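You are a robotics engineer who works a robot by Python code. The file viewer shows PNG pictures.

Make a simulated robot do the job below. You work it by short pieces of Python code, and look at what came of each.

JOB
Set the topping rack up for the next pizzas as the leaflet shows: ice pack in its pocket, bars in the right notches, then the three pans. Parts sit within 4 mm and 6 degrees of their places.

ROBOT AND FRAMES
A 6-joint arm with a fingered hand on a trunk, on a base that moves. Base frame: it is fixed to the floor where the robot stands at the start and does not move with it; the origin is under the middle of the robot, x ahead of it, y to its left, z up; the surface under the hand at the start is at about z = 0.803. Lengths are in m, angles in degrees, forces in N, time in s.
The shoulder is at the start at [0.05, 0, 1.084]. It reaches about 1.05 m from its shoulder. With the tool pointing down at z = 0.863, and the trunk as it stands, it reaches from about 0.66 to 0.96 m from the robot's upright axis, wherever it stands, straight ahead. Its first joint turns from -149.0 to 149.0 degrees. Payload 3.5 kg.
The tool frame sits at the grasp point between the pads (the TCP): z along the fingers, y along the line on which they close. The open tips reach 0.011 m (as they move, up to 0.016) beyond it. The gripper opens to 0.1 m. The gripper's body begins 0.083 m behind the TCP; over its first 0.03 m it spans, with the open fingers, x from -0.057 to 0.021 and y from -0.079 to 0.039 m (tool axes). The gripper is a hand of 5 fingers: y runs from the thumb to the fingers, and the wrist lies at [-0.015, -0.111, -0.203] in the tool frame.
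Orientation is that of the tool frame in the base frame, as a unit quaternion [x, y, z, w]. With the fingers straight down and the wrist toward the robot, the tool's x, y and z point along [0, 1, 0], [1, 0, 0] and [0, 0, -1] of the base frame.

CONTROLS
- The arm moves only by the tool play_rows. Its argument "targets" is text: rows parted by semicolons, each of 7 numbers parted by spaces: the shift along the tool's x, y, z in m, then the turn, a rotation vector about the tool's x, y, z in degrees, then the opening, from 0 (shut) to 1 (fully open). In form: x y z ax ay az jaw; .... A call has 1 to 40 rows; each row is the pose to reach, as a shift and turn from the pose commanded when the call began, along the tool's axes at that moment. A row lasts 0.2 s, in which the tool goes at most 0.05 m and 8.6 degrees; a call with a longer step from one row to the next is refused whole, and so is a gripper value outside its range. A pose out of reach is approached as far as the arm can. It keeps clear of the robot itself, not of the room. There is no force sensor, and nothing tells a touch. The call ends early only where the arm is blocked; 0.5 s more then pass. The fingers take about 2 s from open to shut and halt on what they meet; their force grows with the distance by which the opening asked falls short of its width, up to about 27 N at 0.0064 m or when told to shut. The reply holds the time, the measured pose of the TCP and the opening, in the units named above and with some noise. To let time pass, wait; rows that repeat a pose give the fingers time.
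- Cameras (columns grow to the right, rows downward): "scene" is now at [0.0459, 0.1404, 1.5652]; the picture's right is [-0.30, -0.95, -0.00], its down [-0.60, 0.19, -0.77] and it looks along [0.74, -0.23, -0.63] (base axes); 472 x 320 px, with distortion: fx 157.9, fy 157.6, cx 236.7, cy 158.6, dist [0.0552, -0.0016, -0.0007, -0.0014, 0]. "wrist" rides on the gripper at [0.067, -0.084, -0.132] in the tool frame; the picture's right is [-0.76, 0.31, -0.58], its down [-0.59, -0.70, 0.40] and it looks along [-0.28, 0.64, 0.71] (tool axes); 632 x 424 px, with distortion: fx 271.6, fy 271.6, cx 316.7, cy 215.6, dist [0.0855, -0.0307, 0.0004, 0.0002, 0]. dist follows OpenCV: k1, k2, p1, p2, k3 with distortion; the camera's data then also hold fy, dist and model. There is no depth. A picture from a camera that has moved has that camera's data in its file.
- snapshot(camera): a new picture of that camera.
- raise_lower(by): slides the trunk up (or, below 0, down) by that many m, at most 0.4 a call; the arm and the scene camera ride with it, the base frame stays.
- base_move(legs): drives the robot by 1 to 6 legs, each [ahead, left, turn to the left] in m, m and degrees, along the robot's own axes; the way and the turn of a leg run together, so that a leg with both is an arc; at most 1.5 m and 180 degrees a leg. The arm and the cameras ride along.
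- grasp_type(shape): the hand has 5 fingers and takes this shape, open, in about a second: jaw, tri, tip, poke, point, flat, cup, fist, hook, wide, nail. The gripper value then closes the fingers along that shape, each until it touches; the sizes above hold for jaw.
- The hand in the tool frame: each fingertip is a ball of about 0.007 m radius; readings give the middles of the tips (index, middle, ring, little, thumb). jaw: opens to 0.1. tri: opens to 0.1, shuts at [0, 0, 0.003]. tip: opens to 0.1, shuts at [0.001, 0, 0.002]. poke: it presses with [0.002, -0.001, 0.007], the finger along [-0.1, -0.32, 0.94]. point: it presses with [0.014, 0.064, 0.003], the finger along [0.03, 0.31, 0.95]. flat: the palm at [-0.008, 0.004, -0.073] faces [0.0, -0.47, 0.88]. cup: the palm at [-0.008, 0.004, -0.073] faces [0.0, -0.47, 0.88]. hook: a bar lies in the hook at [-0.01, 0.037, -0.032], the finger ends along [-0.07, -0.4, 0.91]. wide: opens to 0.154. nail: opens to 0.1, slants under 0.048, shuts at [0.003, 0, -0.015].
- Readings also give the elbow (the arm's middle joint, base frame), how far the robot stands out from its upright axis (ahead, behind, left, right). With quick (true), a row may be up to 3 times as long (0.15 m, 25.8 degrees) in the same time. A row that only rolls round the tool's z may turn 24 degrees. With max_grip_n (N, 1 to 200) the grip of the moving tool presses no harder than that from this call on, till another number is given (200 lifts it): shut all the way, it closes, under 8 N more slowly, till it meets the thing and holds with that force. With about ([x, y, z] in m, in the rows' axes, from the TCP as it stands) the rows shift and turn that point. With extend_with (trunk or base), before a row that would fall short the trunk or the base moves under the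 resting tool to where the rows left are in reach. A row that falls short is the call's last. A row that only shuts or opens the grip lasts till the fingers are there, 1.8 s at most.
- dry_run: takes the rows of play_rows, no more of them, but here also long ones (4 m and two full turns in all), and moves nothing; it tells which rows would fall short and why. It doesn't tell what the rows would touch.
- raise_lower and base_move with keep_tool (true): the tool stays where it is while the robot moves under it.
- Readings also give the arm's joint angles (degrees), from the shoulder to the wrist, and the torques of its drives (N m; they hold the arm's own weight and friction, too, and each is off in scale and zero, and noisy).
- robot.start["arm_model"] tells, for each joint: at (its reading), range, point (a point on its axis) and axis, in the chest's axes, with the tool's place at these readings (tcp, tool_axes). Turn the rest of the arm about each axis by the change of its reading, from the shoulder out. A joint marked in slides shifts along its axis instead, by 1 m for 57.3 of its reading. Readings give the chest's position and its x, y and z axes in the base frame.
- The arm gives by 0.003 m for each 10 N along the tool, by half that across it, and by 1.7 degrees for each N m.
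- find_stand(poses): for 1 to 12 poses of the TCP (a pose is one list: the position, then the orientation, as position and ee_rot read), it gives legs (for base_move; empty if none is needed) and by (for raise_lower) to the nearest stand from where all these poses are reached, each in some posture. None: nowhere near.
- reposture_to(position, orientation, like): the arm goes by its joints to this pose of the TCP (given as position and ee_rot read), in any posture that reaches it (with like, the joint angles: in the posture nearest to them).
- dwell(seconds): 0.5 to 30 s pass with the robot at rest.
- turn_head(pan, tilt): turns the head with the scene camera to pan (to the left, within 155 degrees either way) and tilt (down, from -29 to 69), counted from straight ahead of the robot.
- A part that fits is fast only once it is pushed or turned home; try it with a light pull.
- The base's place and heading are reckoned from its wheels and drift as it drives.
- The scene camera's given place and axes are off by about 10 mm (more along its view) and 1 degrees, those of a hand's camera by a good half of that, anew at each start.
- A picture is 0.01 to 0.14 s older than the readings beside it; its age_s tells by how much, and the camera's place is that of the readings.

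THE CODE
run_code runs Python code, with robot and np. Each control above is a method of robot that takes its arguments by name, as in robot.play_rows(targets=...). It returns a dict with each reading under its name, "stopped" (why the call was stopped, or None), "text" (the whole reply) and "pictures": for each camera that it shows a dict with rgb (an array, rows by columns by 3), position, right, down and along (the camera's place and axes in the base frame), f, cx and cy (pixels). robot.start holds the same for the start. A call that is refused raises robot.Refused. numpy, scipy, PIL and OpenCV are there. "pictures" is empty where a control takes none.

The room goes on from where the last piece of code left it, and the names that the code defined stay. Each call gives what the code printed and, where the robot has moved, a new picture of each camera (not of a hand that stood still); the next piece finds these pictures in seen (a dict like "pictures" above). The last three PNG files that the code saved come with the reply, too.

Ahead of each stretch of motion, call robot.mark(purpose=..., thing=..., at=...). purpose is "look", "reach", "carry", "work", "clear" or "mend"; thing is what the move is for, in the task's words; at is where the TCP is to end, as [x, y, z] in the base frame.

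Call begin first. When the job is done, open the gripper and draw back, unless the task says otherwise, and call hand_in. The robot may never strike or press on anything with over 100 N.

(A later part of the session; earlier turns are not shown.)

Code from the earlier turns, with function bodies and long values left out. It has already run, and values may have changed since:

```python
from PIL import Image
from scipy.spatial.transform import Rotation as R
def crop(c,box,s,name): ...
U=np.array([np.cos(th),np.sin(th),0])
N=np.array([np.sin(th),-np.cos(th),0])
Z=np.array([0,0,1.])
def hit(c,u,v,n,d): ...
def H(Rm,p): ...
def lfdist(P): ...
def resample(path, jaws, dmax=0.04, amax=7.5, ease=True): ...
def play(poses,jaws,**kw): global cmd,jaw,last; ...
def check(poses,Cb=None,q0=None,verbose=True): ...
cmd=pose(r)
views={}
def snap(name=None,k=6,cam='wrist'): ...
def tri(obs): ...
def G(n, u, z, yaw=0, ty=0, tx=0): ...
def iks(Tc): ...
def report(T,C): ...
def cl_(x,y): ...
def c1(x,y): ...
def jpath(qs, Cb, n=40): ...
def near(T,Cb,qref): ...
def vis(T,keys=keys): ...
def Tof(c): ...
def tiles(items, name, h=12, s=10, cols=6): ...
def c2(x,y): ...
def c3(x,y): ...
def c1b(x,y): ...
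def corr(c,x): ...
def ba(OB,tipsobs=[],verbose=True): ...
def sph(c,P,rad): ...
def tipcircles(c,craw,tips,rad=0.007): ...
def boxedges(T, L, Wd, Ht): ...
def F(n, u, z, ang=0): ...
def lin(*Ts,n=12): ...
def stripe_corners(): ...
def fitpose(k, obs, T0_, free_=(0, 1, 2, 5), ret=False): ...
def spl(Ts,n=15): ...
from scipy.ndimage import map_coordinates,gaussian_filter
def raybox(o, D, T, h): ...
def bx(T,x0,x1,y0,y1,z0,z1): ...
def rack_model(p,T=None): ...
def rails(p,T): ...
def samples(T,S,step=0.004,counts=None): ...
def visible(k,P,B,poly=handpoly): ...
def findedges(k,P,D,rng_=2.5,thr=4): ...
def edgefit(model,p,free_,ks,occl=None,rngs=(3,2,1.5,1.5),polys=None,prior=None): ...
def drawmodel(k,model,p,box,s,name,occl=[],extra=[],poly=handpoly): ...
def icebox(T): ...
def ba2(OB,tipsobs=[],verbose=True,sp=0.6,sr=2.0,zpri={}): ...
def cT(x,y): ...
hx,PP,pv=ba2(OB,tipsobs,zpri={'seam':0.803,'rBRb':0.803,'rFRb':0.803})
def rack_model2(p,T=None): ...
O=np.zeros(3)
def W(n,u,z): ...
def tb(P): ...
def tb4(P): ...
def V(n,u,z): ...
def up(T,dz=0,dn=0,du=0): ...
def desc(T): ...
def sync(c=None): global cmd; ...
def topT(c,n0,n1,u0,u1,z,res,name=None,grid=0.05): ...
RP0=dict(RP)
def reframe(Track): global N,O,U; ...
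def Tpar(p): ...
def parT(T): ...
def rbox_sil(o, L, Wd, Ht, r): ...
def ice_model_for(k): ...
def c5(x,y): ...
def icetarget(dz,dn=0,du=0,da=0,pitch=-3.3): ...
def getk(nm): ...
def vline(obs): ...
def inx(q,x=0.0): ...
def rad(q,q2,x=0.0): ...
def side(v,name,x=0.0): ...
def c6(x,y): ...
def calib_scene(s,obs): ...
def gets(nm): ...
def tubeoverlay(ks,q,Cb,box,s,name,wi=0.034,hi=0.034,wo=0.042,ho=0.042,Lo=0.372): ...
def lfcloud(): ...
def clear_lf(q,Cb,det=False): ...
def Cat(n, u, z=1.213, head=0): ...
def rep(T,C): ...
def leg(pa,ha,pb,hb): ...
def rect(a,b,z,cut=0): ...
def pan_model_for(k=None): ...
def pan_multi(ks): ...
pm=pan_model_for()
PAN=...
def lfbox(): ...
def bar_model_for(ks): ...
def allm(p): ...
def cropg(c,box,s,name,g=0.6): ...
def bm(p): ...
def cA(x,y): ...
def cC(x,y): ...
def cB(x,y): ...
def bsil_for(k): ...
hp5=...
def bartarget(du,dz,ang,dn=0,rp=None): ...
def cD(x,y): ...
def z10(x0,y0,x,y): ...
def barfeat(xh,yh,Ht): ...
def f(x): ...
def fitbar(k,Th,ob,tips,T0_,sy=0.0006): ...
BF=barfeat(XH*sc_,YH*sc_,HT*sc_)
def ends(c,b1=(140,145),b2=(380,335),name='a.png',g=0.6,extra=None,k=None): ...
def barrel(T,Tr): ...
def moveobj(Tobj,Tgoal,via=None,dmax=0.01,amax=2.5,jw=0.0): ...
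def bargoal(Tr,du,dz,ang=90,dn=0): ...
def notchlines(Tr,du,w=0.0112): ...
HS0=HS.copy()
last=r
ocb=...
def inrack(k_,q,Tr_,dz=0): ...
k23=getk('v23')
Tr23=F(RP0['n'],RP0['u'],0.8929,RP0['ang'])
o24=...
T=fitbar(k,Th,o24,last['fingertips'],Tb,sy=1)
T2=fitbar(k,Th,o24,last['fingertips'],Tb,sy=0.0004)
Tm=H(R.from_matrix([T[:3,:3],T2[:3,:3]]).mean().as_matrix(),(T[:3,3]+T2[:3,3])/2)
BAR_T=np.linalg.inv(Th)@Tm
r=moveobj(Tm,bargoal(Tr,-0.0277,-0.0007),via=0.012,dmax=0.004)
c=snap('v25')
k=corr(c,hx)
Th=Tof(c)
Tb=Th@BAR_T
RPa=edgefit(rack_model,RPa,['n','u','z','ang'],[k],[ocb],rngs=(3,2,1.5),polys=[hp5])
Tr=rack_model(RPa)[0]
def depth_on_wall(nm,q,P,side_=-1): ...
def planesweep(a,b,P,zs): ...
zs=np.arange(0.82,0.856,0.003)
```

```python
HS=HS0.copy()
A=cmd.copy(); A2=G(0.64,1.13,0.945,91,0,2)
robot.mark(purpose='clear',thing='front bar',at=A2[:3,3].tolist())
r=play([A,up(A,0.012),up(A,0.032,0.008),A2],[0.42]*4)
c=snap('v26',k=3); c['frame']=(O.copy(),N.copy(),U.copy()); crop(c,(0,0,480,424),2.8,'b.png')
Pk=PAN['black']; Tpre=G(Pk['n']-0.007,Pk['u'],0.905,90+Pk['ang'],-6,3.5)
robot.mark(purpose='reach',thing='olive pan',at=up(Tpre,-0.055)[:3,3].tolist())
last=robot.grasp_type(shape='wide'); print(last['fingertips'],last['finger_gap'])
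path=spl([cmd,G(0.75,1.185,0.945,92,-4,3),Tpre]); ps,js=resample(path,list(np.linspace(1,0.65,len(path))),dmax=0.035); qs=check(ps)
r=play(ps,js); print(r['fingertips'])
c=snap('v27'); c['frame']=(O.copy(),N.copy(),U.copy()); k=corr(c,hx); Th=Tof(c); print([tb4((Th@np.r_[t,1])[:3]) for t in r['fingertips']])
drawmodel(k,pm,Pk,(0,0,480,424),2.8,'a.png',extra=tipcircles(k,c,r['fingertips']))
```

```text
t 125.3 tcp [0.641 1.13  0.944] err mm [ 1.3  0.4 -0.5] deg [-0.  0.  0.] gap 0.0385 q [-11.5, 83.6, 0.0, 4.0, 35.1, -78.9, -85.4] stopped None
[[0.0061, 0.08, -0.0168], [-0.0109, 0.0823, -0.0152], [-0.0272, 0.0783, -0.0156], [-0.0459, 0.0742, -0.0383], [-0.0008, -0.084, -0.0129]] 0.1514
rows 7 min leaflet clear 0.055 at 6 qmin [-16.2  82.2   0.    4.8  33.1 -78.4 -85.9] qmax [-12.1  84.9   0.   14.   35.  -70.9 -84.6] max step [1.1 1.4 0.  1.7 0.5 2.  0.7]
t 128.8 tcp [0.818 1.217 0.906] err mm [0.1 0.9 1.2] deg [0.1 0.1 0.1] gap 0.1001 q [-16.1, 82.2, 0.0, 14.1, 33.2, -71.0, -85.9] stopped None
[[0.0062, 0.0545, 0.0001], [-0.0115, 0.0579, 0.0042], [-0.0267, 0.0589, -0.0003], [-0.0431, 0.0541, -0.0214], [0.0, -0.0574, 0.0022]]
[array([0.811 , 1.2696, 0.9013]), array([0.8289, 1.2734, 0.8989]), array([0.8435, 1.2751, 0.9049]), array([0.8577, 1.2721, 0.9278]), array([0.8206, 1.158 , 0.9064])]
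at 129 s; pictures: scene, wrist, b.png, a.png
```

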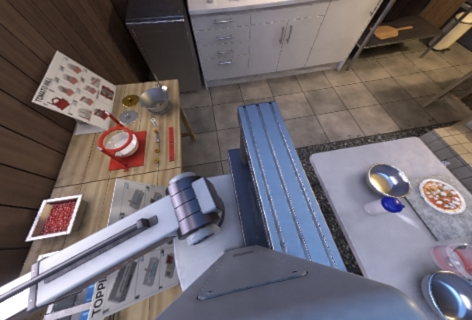

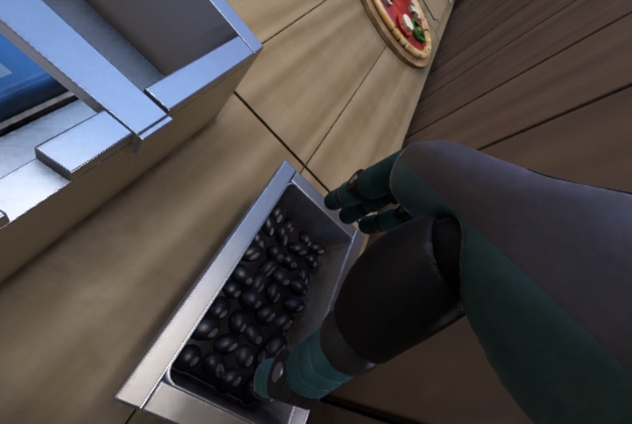

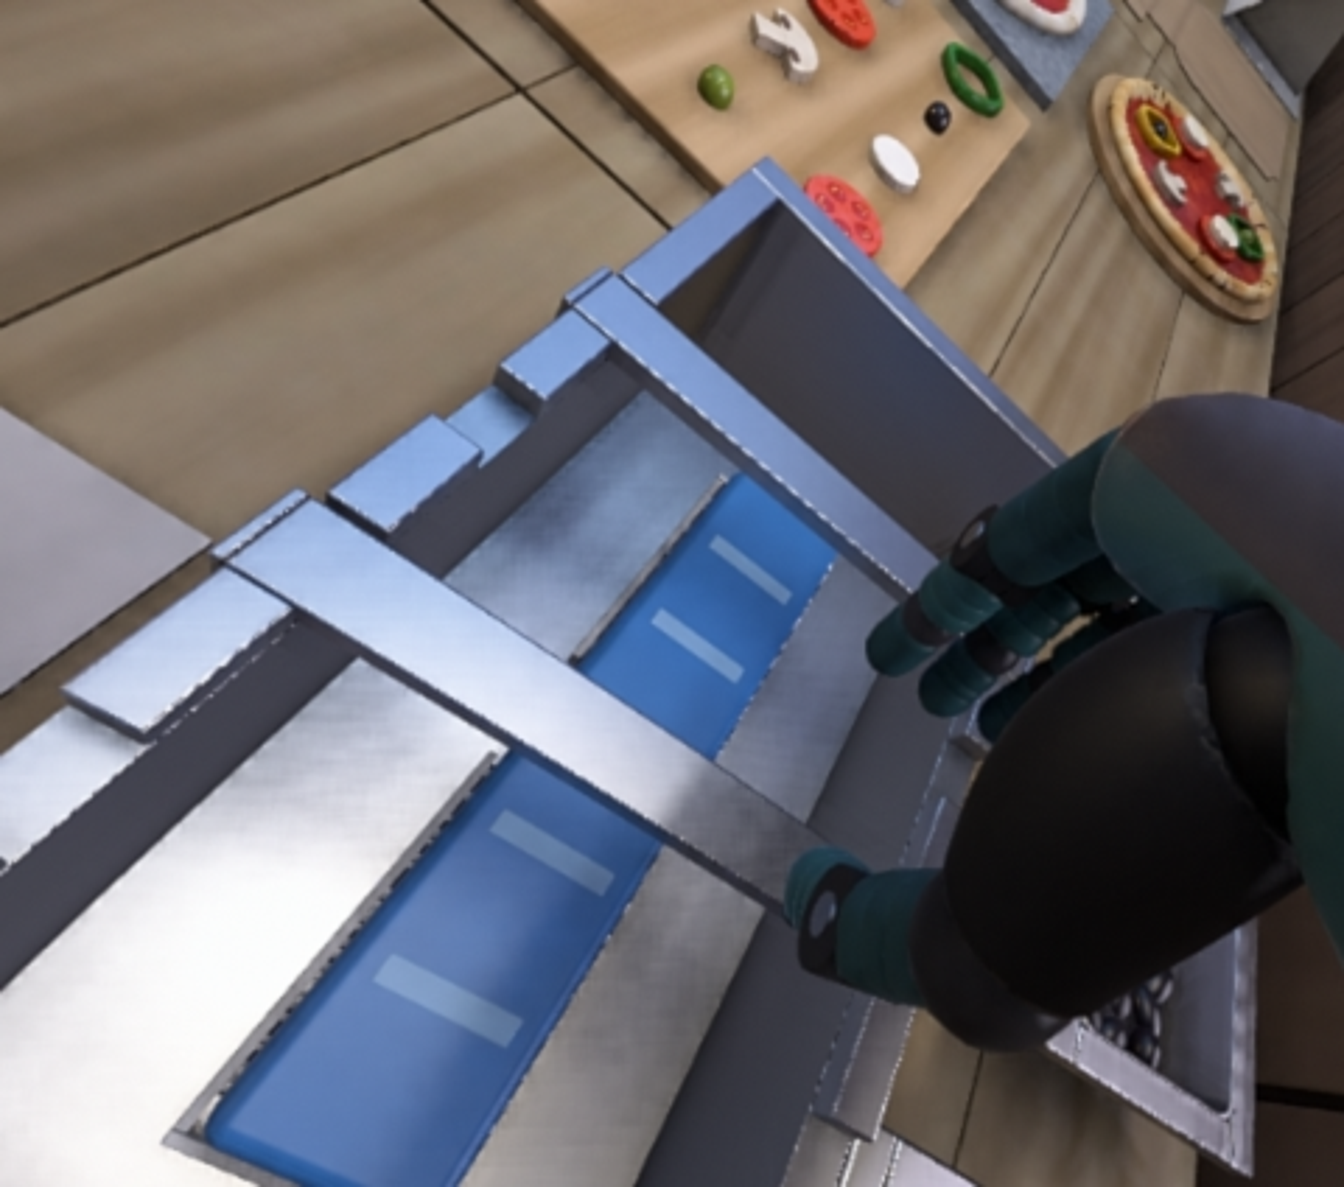

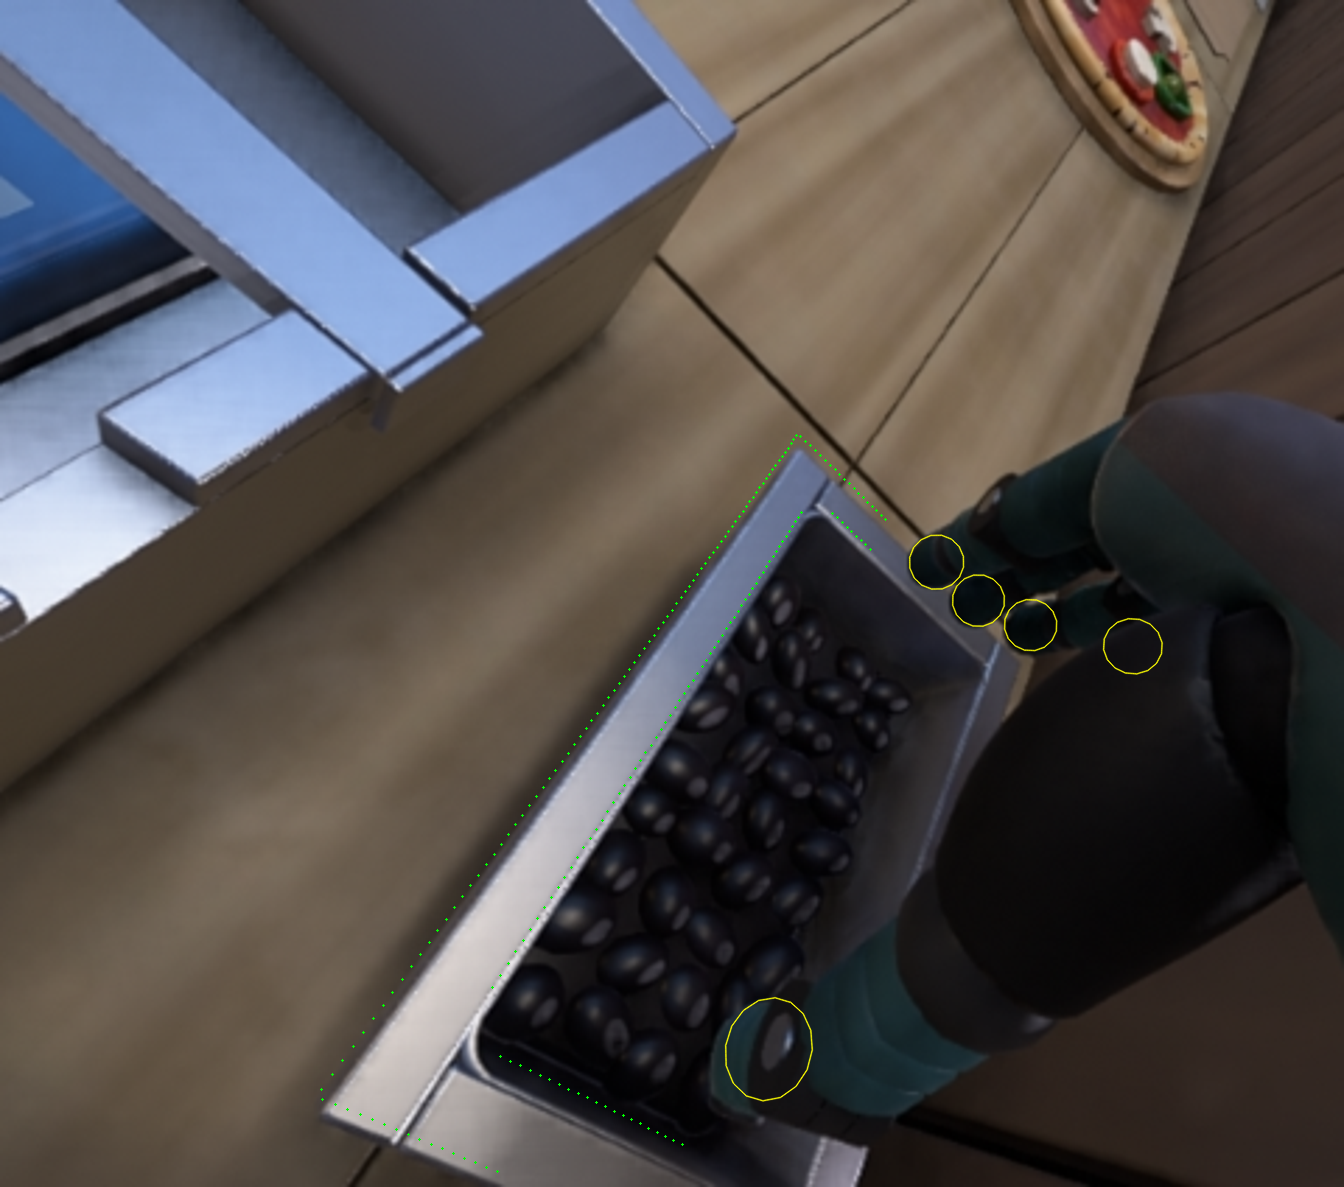

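```python
hp6=np.array([(248,380),(262,350),(318,325),(335,290),(350,255),(365,235),(338,225),(322,200),(345,178),(385,155),(408,135),(470,140),(632,178),(632,424),(500,424),(465,322),(385,366),(345,385),(318,402),(255,405)],np.int32)
Pk2=dict(Pk,z=0.8645,L=0.1745,Wd=0.106,ft=0.005)
Pk2=edgefit(pm,Pk2,['n','u','ang'],[k],rngs=(5,4,3,2,1.5),polys=[hp6]); edgefit(pm,Pk2,['n','u','z','ang','fw'],[k],rngs=(3,2,1.5),polys=[hp6])
sync(c)
Tgp=G(Pk2['n']-0.0075,Pk2['u']+0.0003,0.852,90+Pk2['ang']-2,-5,2.5)
ps,js=resample(lin(cmd,up(Tgp,0.02),Tgp),[0.66]*25,dmax=0.018); check(ps)
r=play(ps,js); print(r['fingertips'],r['joint torques'])
r=play([cmd.copy()],[0.124/0.154],max_grip_n=200); print(r['fingertips'],r['joint torques'])
c=snap('v28'); c['frame']=(O.copy(),N.copy(),U.copy()); k=corr(c,hx); Th=Tof(c); print([tb4((Th@np.r_[t,1])[:3]) for t in r['fingertips']])
drawmodel(k,pm,Pk2,(0,0,480,424),2.8,'a.png',poly=hp6,extra=tipcircles(k,c,r['fingertips']))
```

```text
pts [137] med res 0.24 {'n': 0.828, 'u': 1.2139, 'ang': 1.7919}
pts [134] med res 0.03 {'n': 0.8283, 'u': 1.2142, 'z': 0.8636, 'ang': 1.814, 'fw': 0.0132}
sync mm [ 0.8 -0.5  0.3] deg 0.17
rows 4 min leaflet clear 0.030 at 3 qmin [-15.9  78.    0.   14.2  33.6 -70.2 -86.8] qmax [-15.7  81.4   0.   14.7  34.9 -67.2 -85.9] max step [0.2 1.4 0.  0.2 0.7 1.3 0.5]
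t 130.0 tcp [0.819 1.214 0.852] err mm [-1.  -0.4  0. ] deg [-0.5  0.  -0.1] gap 0.1017 q [-15.8, 78.1, 0.0, 14.6, 34.3, -67.2, -86.3] stopped None
[[0.0064, 0.0563, -0.0002], [-0.0115, 0.0579, 0.0042], [-0.0267, 0.0589, -0.0003], [-0.0435, 0.0555, -0.0213], [0.0001, -0.0571, 0.0018]] [-1.19, 19.1, -0.4, -7.77, 0.5, 0.09, 0.14]
t 131.3 tcp [0.82  1.214 0.852] err mm [-0.9 -0.3 -0.2] deg [-0.5  0.  -0.1] gap 0.1287 q [-15.8, 78.1, 0.0, 14.6, 34.3, -67.2, -86.3] stopped None
[[0.0061, 0.0652, -0.0073], [-0.0109, 0.0665, -0.0037], [-0.0282, 0.0675, -0.0064], [-0.0428, 0.0638, -0.0292], [-0.0039, -0.0631, 0.0001]] [-0.85, 20.18, -0.76, -8.15, 0.66, -0.06, 0.06]
[array([0.8131, 1.279 , 0.8537]), array([0.8304, 1.28  , 0.8515]), array([0.8474, 1.2811, 0.8556]), array([0.8599, 1.2785, 0.8797]), array([0.8223, 1.1505, 0.854 ])]
at 131 s; pictures: scene, wrist, a.png
```

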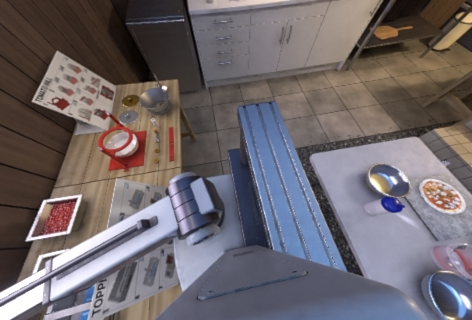

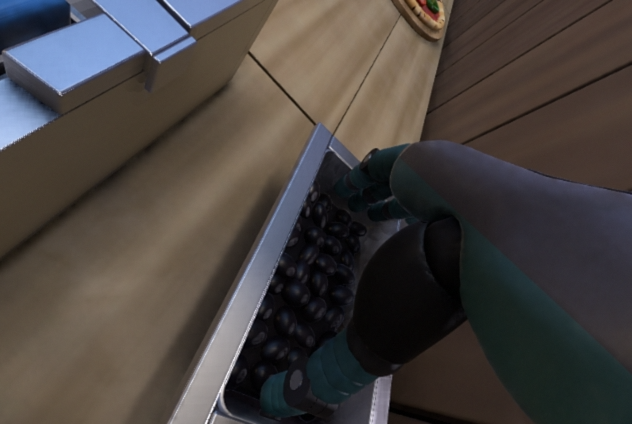

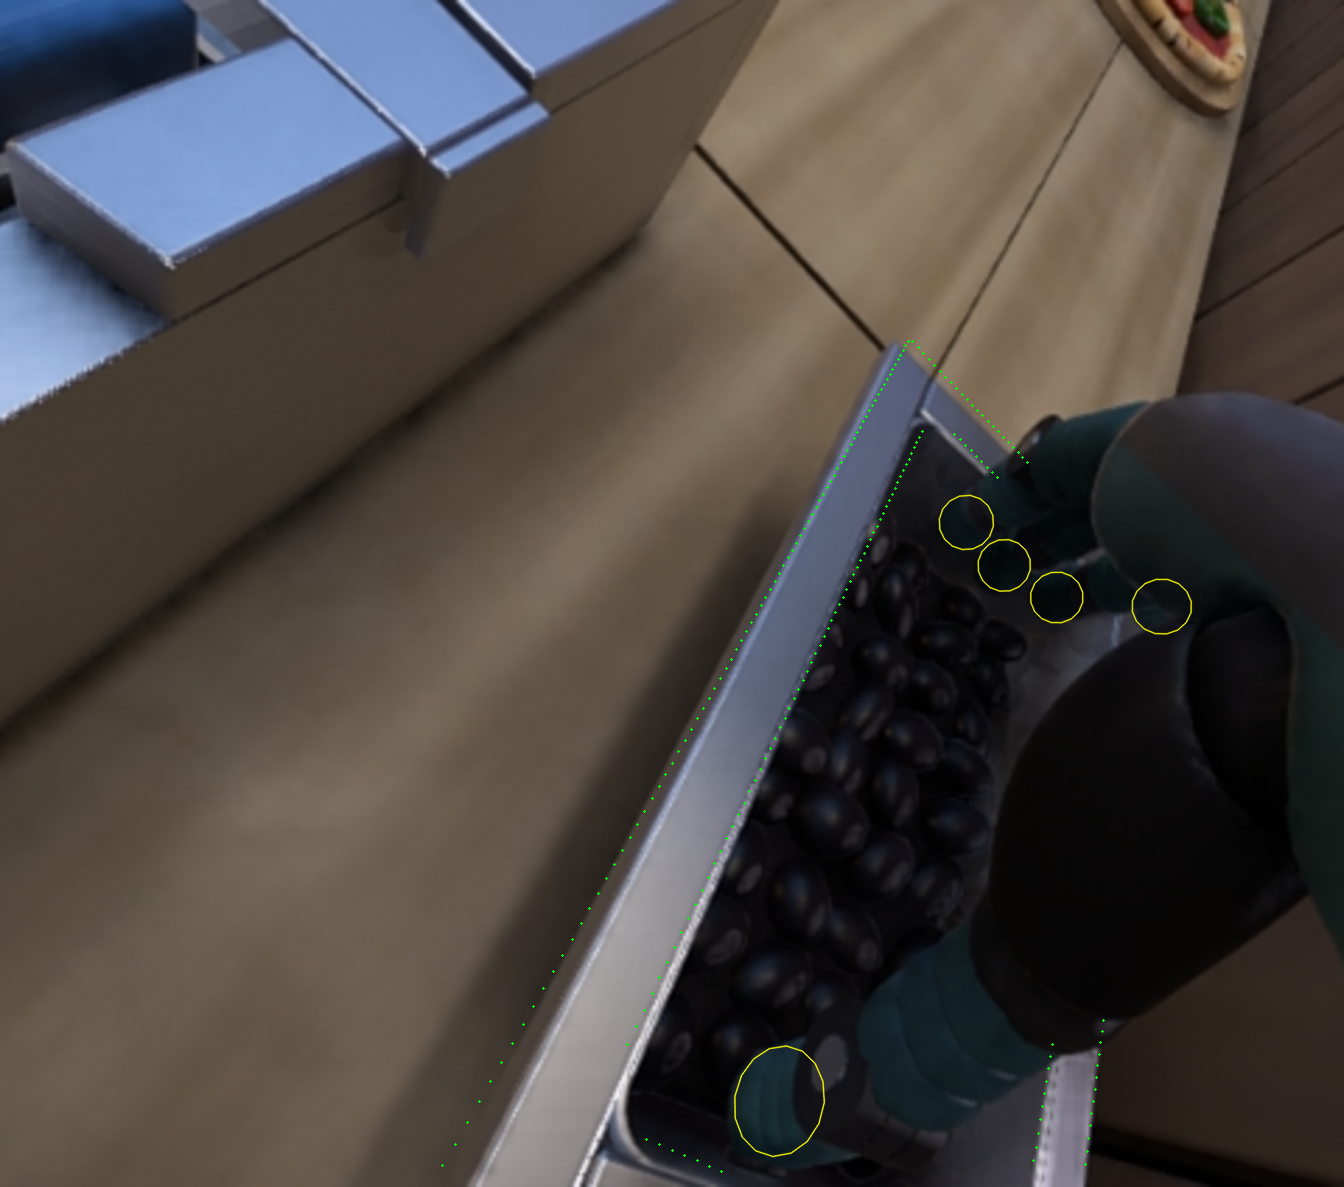

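```python
robot.mark(purpose='carry',thing='olive pan',at=W(0.612,1.282,0.887).tolist())
JW=0.124/0.154
r=play([up(cmd,d) for d in (0.004,0.011,0.02,0.028,0.032)],[JW]*5); print(r['fingertips'],r['joint torques'])
c=snap('v29'); c['frame']=(O.copy(),N.copy(),U.copy()); k=corr(c,hx); Th=Tof(c)
Image.fromarray(np.hstack([views['v28']['rgb'][:,100:450],c['rgb'][:,100:450]])).resize((1400,848),Image.BICUBIC).save('a.png')
```

```text
t 132.6 tcp [0.821 1.214 0.886] err mm [ 0.1 -0.4  1.7] deg [-0.5 -0.1 -0.1] gap 0.1223 q [-15.8, 80.6, 0.0, 14.3, 33.8, -69.3, -84.9] stopped None
[[0.0053, 0.0684, -0.0072], [-0.0111, 0.0689, -0.0033], [-0.0268, 0.0692, -0.007], [-0.0428, 0.0638, -0.0292], [-0.0005, -0.0702, -0.0026]] [-0.89, 18.51, -0.45, -6.23, 0.51, 0.01, 0.19]
at 133 s; pictures: scene, wrist, a.png
```

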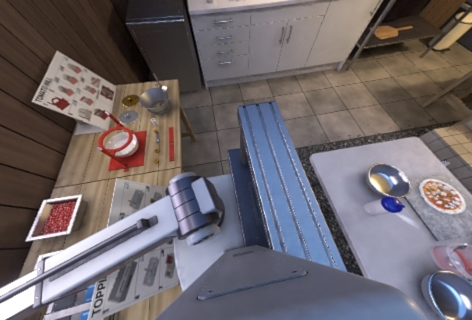

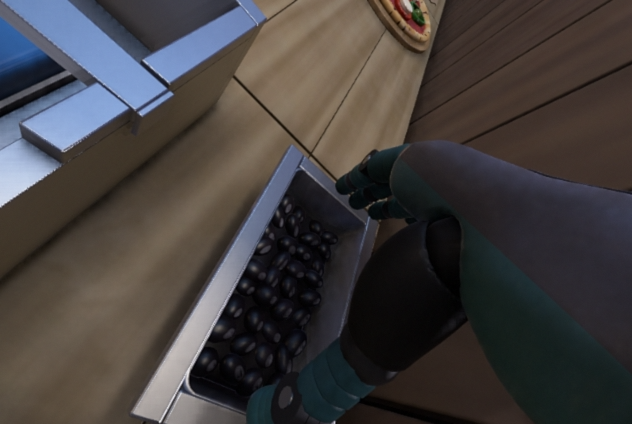

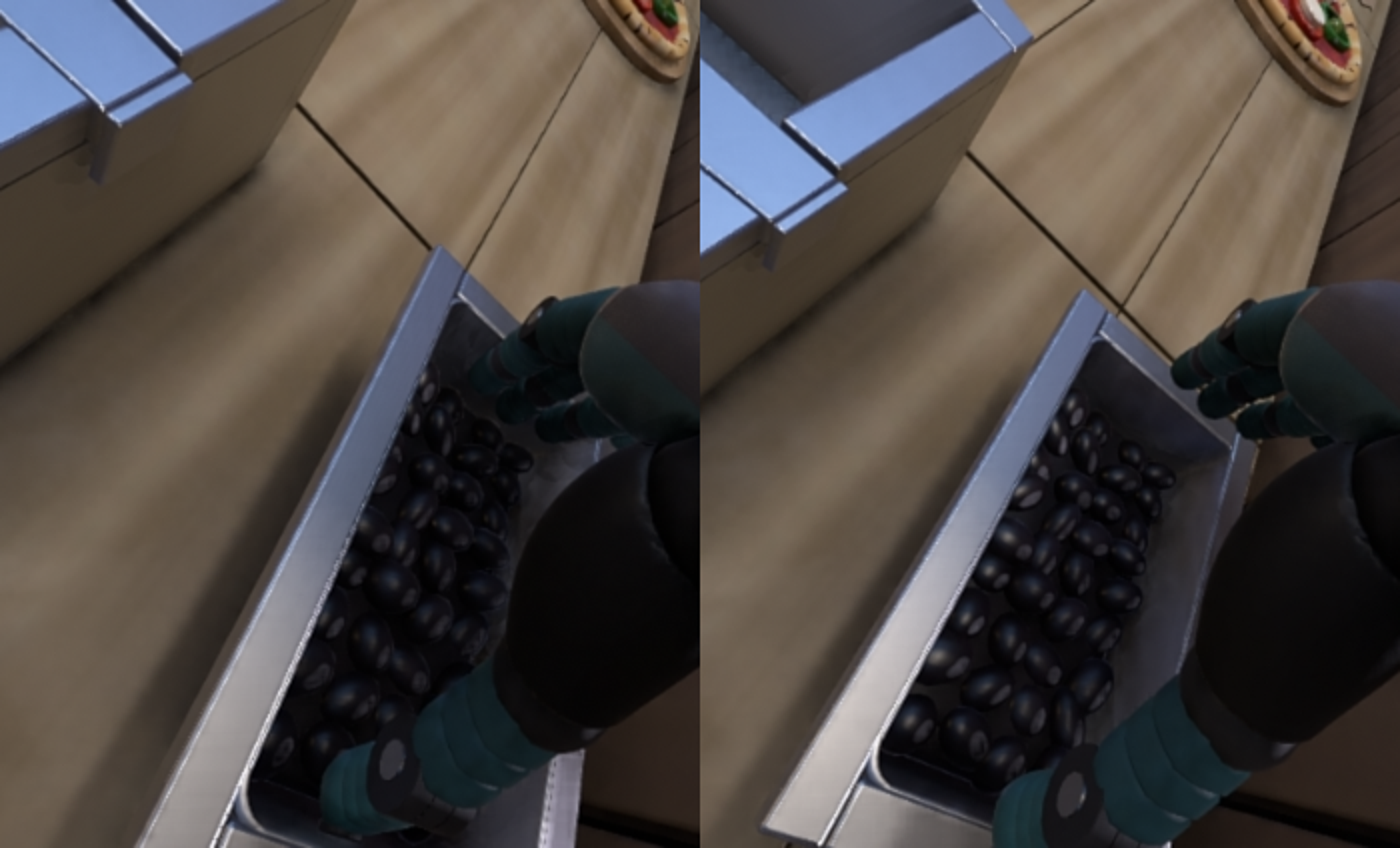

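```python
hp7=np.array([(243,400),(255,380),(298,370),(335,330),(350,280),(385,235),(365,222),(345,205),(332,185),(365,150),(408,135),(470,140),(632,178),(632,424),(500,424),(465,322),(395,375),(345,405),(325,424),(243,424)],np.int32)
Pk3=edgefit(pm,dict(Pk2,z=0.864),['n','u','ang'],[k],rngs=(8,6,5,4,3,2,1.5),polys=[hp7]); edgefit(pm,Pk3,['n','u','z','ang','rx','ry'],[k],rngs=(3,2,1.5),polys=[hp7])
drawmodel(k,pm,Pk3,(0,0,480,424),2.8,'b.png',poly=hp7)
sync(c)
def spread(P,yaw,ty=-5,tx=6,inner=0.147,zt=0.8515,dz=0.009,off=-0.007,entry=0.10):
    Tp=Tpar(P); Tg=G(0,0,0,yaw,ty,tx); xh=Tg[:3,0].copy(); xh[2]=0; xh/=np.linalg.norm(xh); yh=np.cross(-Z,xh)
    Tg[:3,3]=Tp[:3,3]-off*xh-0.001*yh; Tg[2,3]=zt; return Tg
Tgp=spread(Pk3,90+Pk3['ang']-1.5); print(tb4(Tgp[:3,3]))
robot.mark(purpose='mend',thing='olive pan',at=up(Tgp,-0.009)[:3,3].tolist())
ps=[up(Tgp,0.031),up(Tgp,0.026),up(Tgp,0.016),up(Tgp,0.007),up(Tgp,0.002),Tgp,up(Tgp,-0.002),up(Tgp,-0.0045),up(Tgp,-0.007),up(Tgp,-0.009)]
js=np.array([0.112,0.102,0.102,0.104,0.109,0.116,0.125,0.135,0.145,0.154])/0.154
check(ps); r=play(ps,list(js)); print(r['fingertips'],r['joint torques'])
c=snap('v30'); c['frame']=(O.copy(),N.copy(),U.copy()); k=corr(c,hx); Th=Tof(c); print([tb4((Th@np.r_[t,1])[:3]) for t in r['fingertips']])
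drawmodel(k,pm,Pk3,(0,0,480,424),2.8,'a.png',poly=hp7,extra=tipcircles(k,c,r['fingertips']))
```

```text
pts [124] med res 0.24 {'n': 0.8267, 'u': 1.2141, 'ang': 3.1388}
pts [125] med res 0.24 {'n': 0.8274, 'u': 1.2141, 'z': 0.862, 'ang': 3.5954, 'rx': -1.0379, 'ry': -1.8411}
sync mm [-1.3 -0.5  0.6] deg 0.5
[0.8197 1.2129 0.8515]
rows 10 min leaflet clear 0.029 at 9 qmin [-16.5  77.8   0.   14.5  30.7 -70.4 -86.4] qmax [-16.5  80.8   0.   15.   31.3 -67.7 -84.7] max step [0.  0.8 0.  0.1 0.1 0.7 0.4]
t 135.1 tcp [0.822 1.213 0.843] err mm [1.8 0.5 0.6] deg [ 0.  -0.1 -0.2] gap 0.1409 q [-16.5, 77.8, 0.0, 15.0, 31.3, -67.6, -86.1] stopped None
[[0.0059, 0.0717, -0.0127], [-0.0103, 0.0706, -0.0088], [-0.0271, 0.0727, -0.0116], [-0.0459, 0.0733, -0.0384], [-0.004, -0.0549, 0.0014]] [-2.25, 17.61, -0.63, -6.68, 1.05, 0.13, 0.11]
[array([0.8118, 1.2843, 0.848 ]), array([0.8283, 1.2831, 0.8456]), array([0.8448, 1.2859, 0.8497]), array([0.8611, 1.2899, 0.8778]), array([0.8246, 1.1572, 0.8488])]
at 135 s; pictures: scene, wrist, b.png, a.png
```

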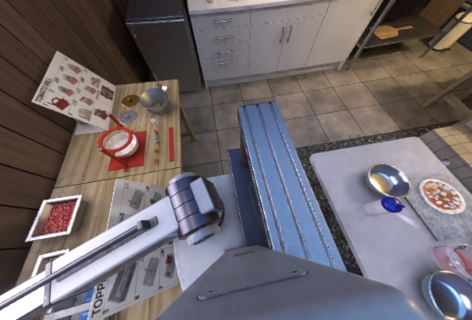

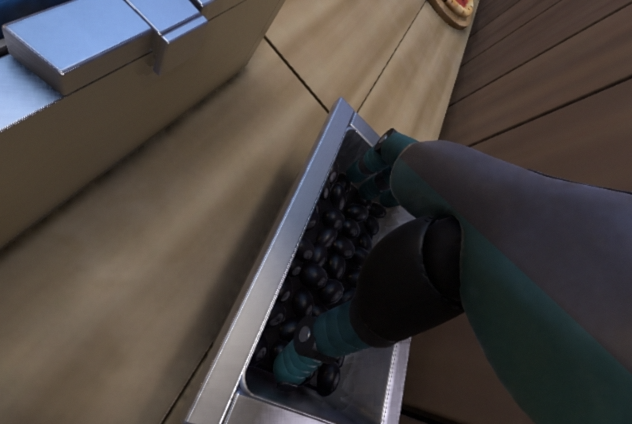

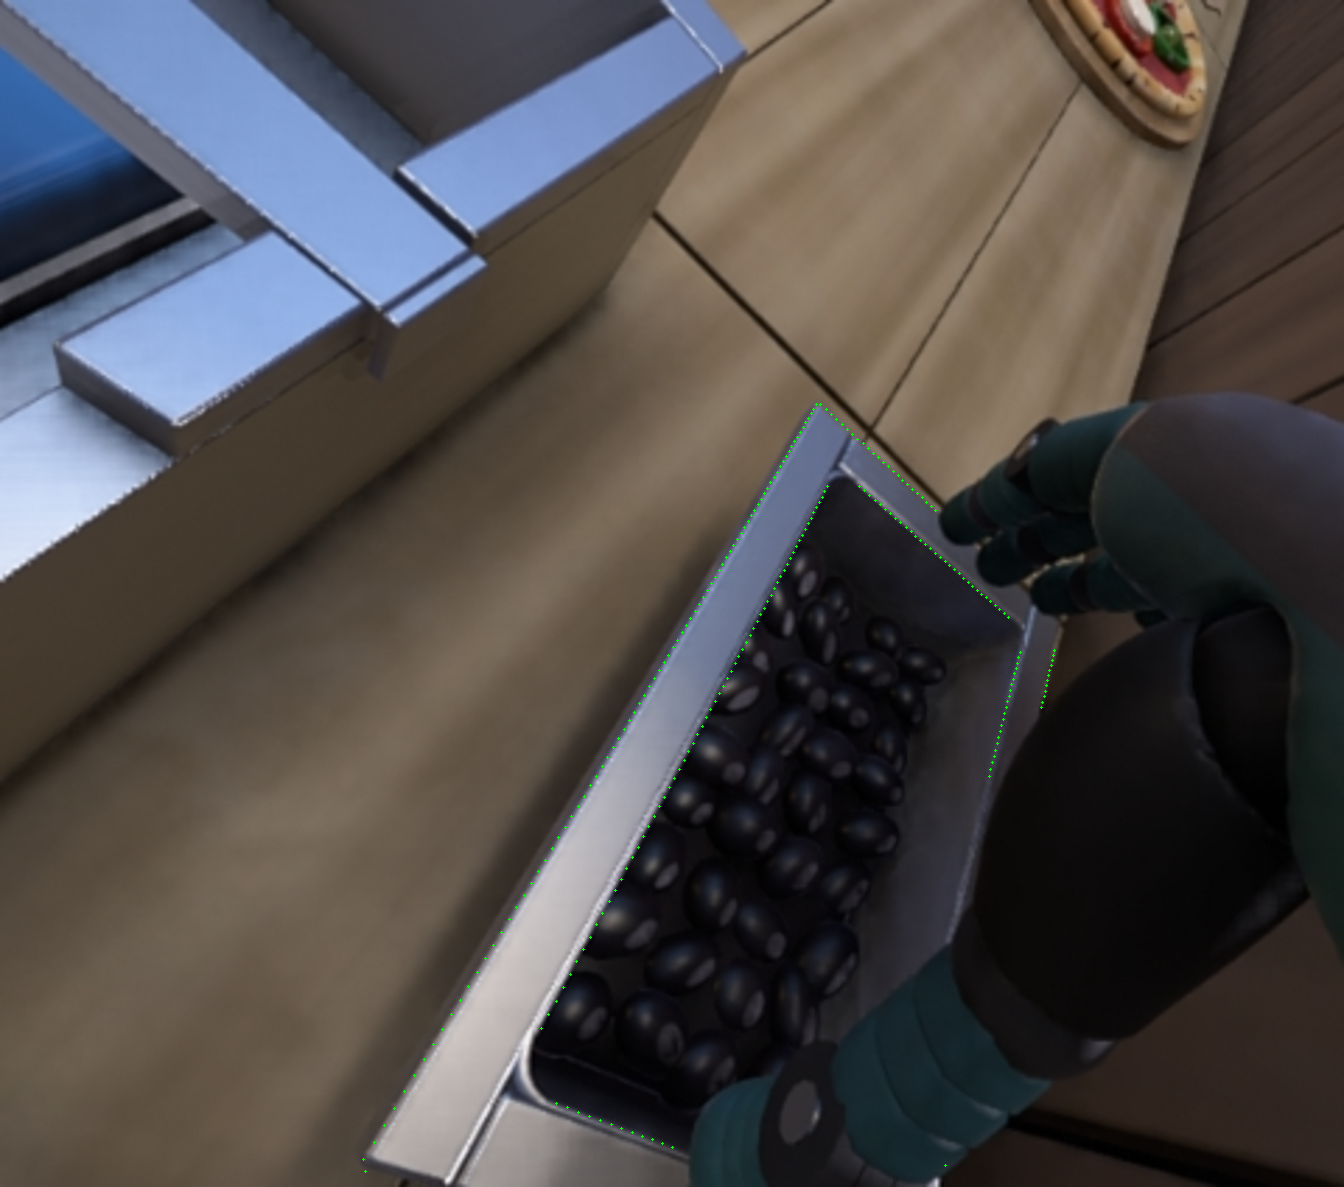

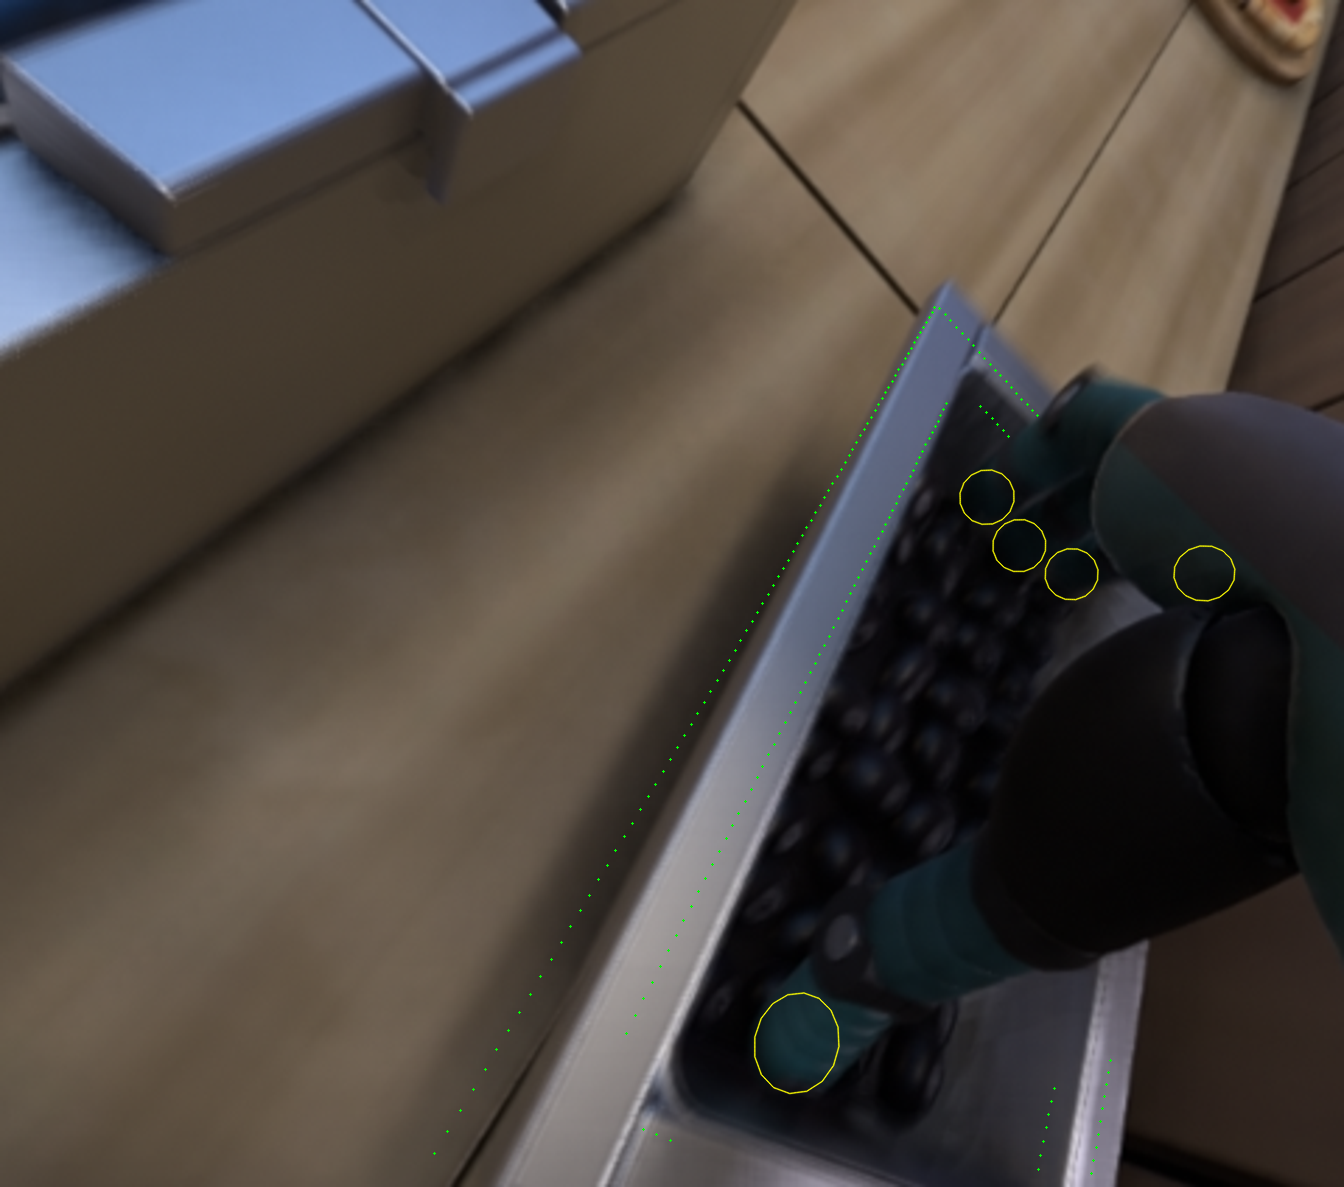

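```python
c0=snap(k=1)
robot.mark(purpose='carry',thing='olive pan',at=W(0.612,1.282,0.887).tolist())
r=play([up(cmd,d) for d in (0.003,0.008,0.014,0.019,0.022)],[1.0]*5); print(r['fingertips'],r['joint torques'])
c=snap('v31',k=1); c['frame']=(O.copy(),N.copy(),U.copy()); k=corr(c,hx); Th=Tof(c)
Image.fromarray(np.hstack([c0['rgb'][:,100:450],c['rgb'][:,100:450]])).resize((1400,848),Image.BICUBIC).save('a.png')
```

```text
t 139.0 tcp [0.821 1.214 0.864] err mm [ 1.1  0.8 -0.7] deg [-0.  -0.2 -0.1] gap 0.1436 q [-16.5, 79.4, 0.0, 14.8, 31.0, -69.1, -85.4] stopped None
[[0.0069, 0.0844, -0.0217], [-0.01, 0.0878, -0.0186], [-0.0272, 0.0869, -0.0222], [-0.047, 0.0759, -0.0429], [0.0002, -0.0395, 0.007]] [-0.47, 21.6, -0.48, -7.49, 0.93, 0.16, 0.17]
at 139 s; pictures: scene, wrist, a.png
```

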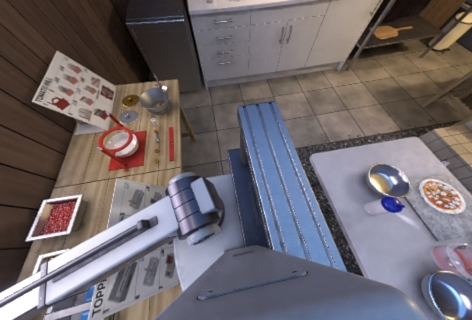

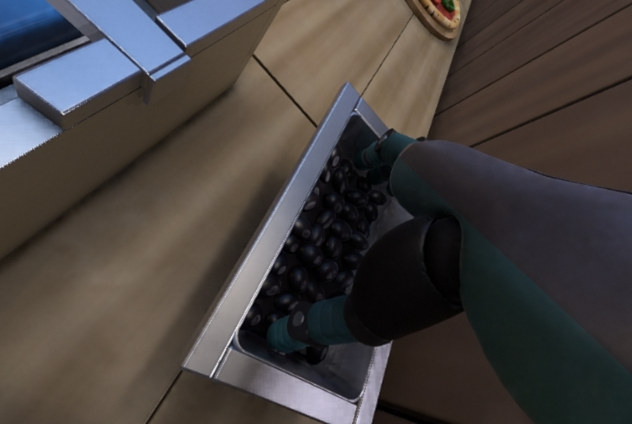

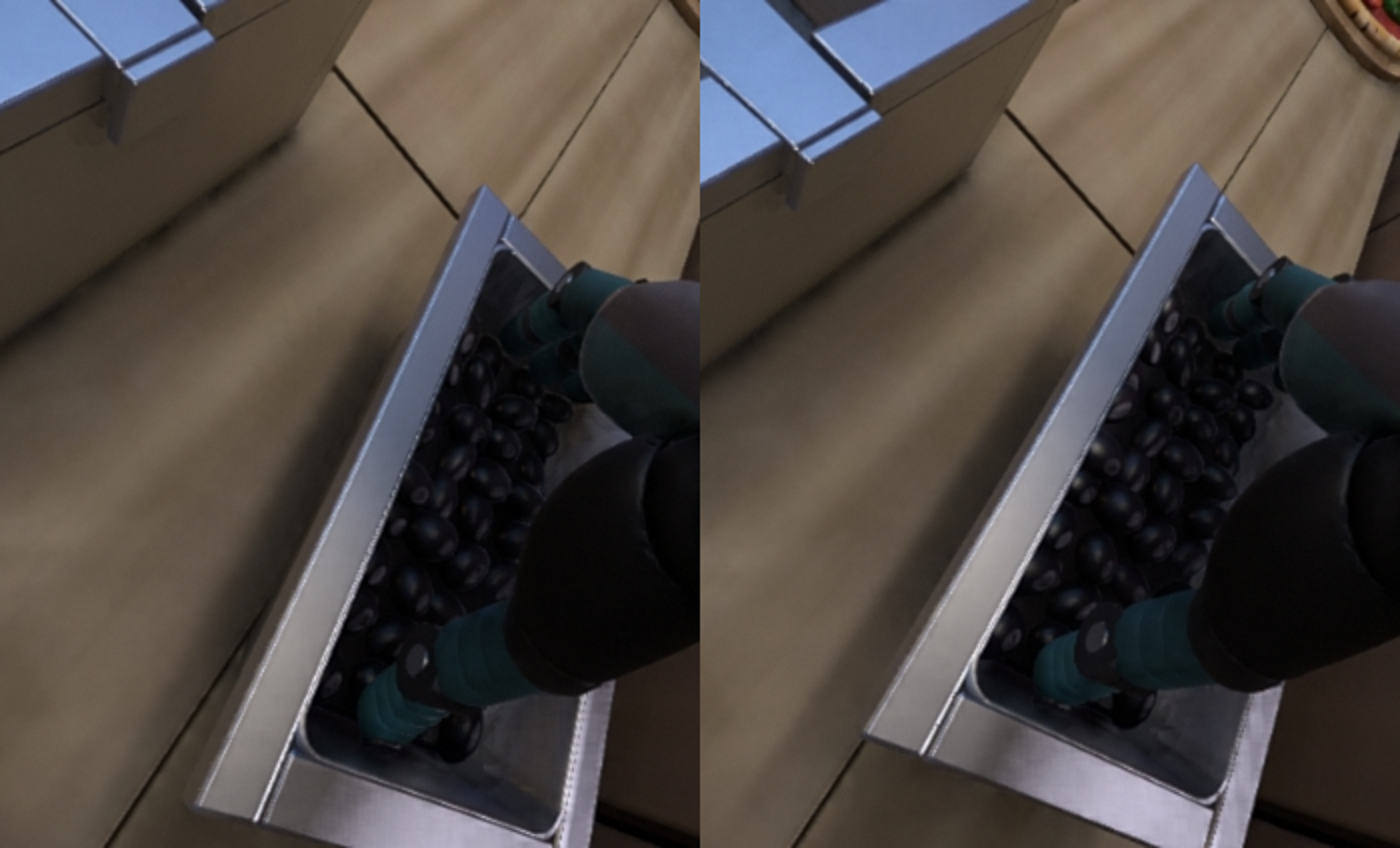

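```python
def pancorners(P): a,b=P['L']/2,P['Wd']/2; return dict(LF=[a,b,0],RF=[-a,b,0],LB=[a,-b,0],RB=[-a,-b,0],iLF=[a-.0122,b-.0122,0],iRF=[-a+.0122,b-.0122,0],iRB=[-a+.0122,-b+.0122,0])
def cE(x,y): return (100+(x-700)/2-0.5,y/2-0.5)
PC=pancorners(Pk3)
T,e=fitpose(k,[(PC['LF'],cE(1199,163)),(PC['RF'],cE(865,738)),(PC['iLF'],cE(1208,222)),(PC['iRF'],cE(960,693)),(PC['iRB'],cE(1222,808))],up(Tpar(Pk3),0.022,0,0.023),range(6)); print(desc(T),e)
hp8=np.array([(262,335),(275,315),(305,300),(348,290),(355,262),(385,232),(392,205),(365,185),(350,160),(385,125),(420,135),(470,140),(632,178),(632,424),(500,424),(465,322),(395,345),(345,350),(325,362),(275,358)],np.int32)
PH=dict(Pk3,**parT(T)); PH=edgefit(pm,PH,['n','u','z','ang','rx','ry'],[k],rngs=(3,2,1.5),polys=[hp8]); print(desc(Tpar(PH)))
drawmodel(k,pm,PH,(100,40,480,424),3.2,'a.png',poly=hp8,extra=tipcircles(k,c,r['fingertips']))
print('tips in pan',(np.linalg.inv(Tpar(PH))@Th@np.c_[np.array(r['fingertips']),np.ones(5)].T).T[:,:3].round(4).tolist())
c1_=snap(k=1); print('picture change',np.abs(c1_['rgb'].astype(float)-c['rgb'])[80:424,180:380].mean())
```

```text
n,u,z [0.827 1.234 0.882] ang 6.41 zaxis(n,u) [ 1.2 -8.7] 0.8710633310490876
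pts [137] med res 0.18 {'n': 0.827, 'u': 1.2333, 'z': 0.881, 'ang': 6.5966, 'rx': -2.2723, 'ry': -10.9716}
n,u,z [0.827  1.2333 0.881 ] ang 7.04 zaxis(n,u) [ -1.  -11.1]
tips in pan [[0.0654, 0.0094, -0.0171], [0.0665, -0.0079, -0.02], [0.0654, -0.0248, -0.0152], [0.0595, -0.0427, 0.0091], [-0.0615, 0.013, -0.0078]]
picture change 14.339874031007753
at 141 s; pictures: a.png
```

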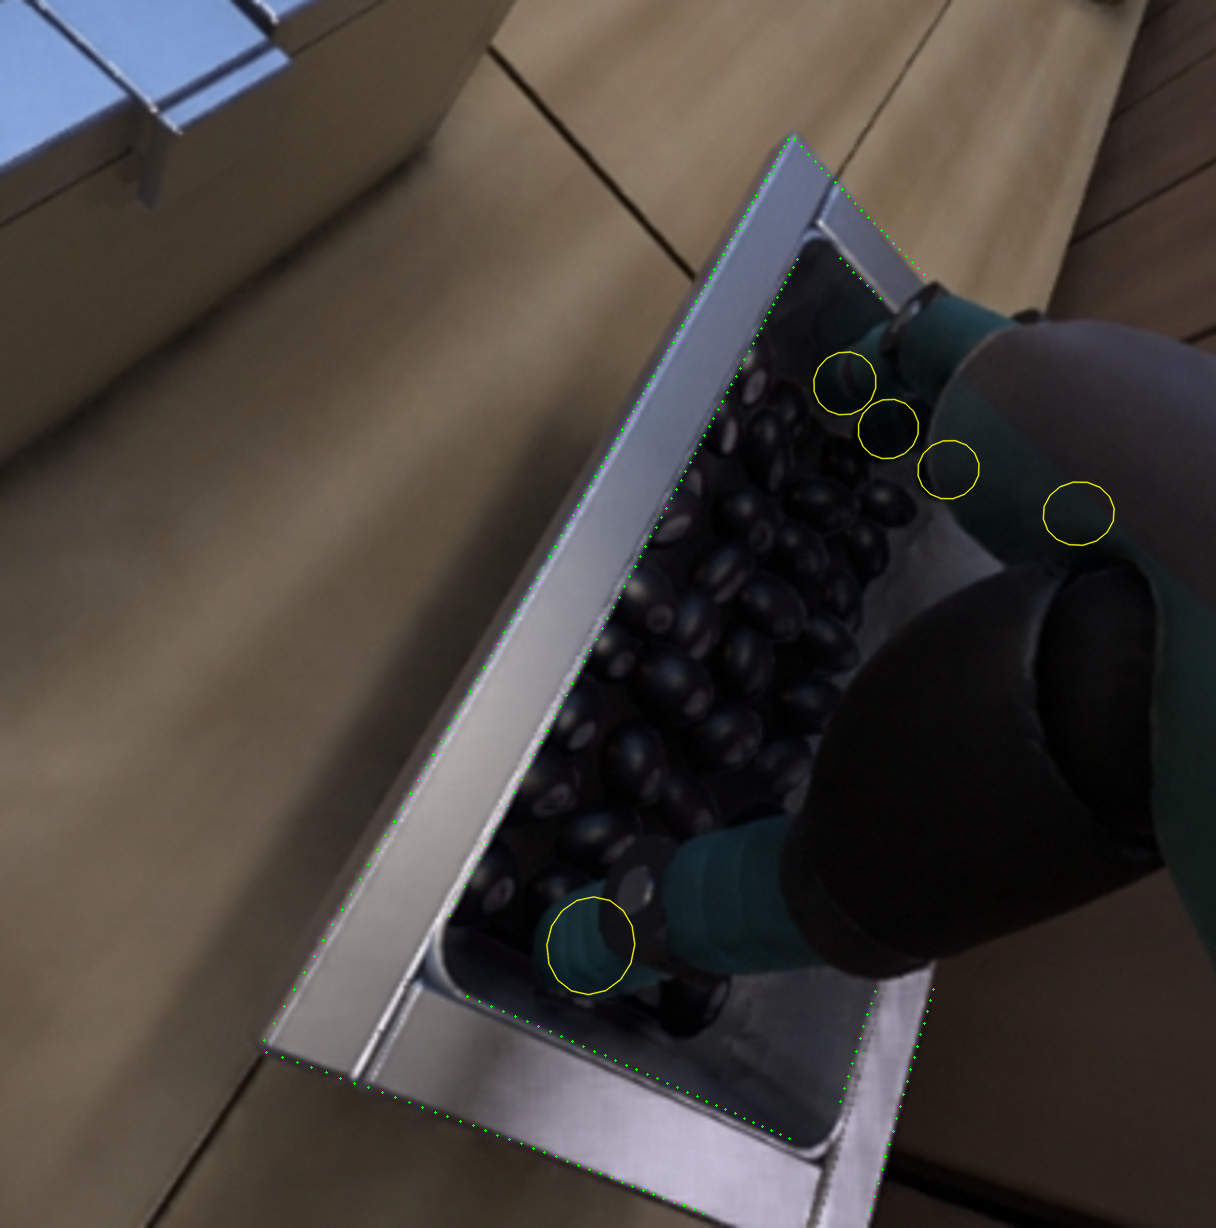

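```python
r1=robot.snapshot(camera='wrist')
r2=robot.snapshot(camera='scene')
print(r1['text'])
from PIL import Image
Image.fromarray(r1['pictures']['wrist']['rgb']).resize((1264,848),Image.LANCZOS).save('w_now.png')
Image.fromarray(r2['pictures']['scene']['rgb']).resize((1416,960),Image.LANCZOS).save('s_now.png')
```

```text
taken
at 143 s; pictures: w_now.png, s_now.png
```

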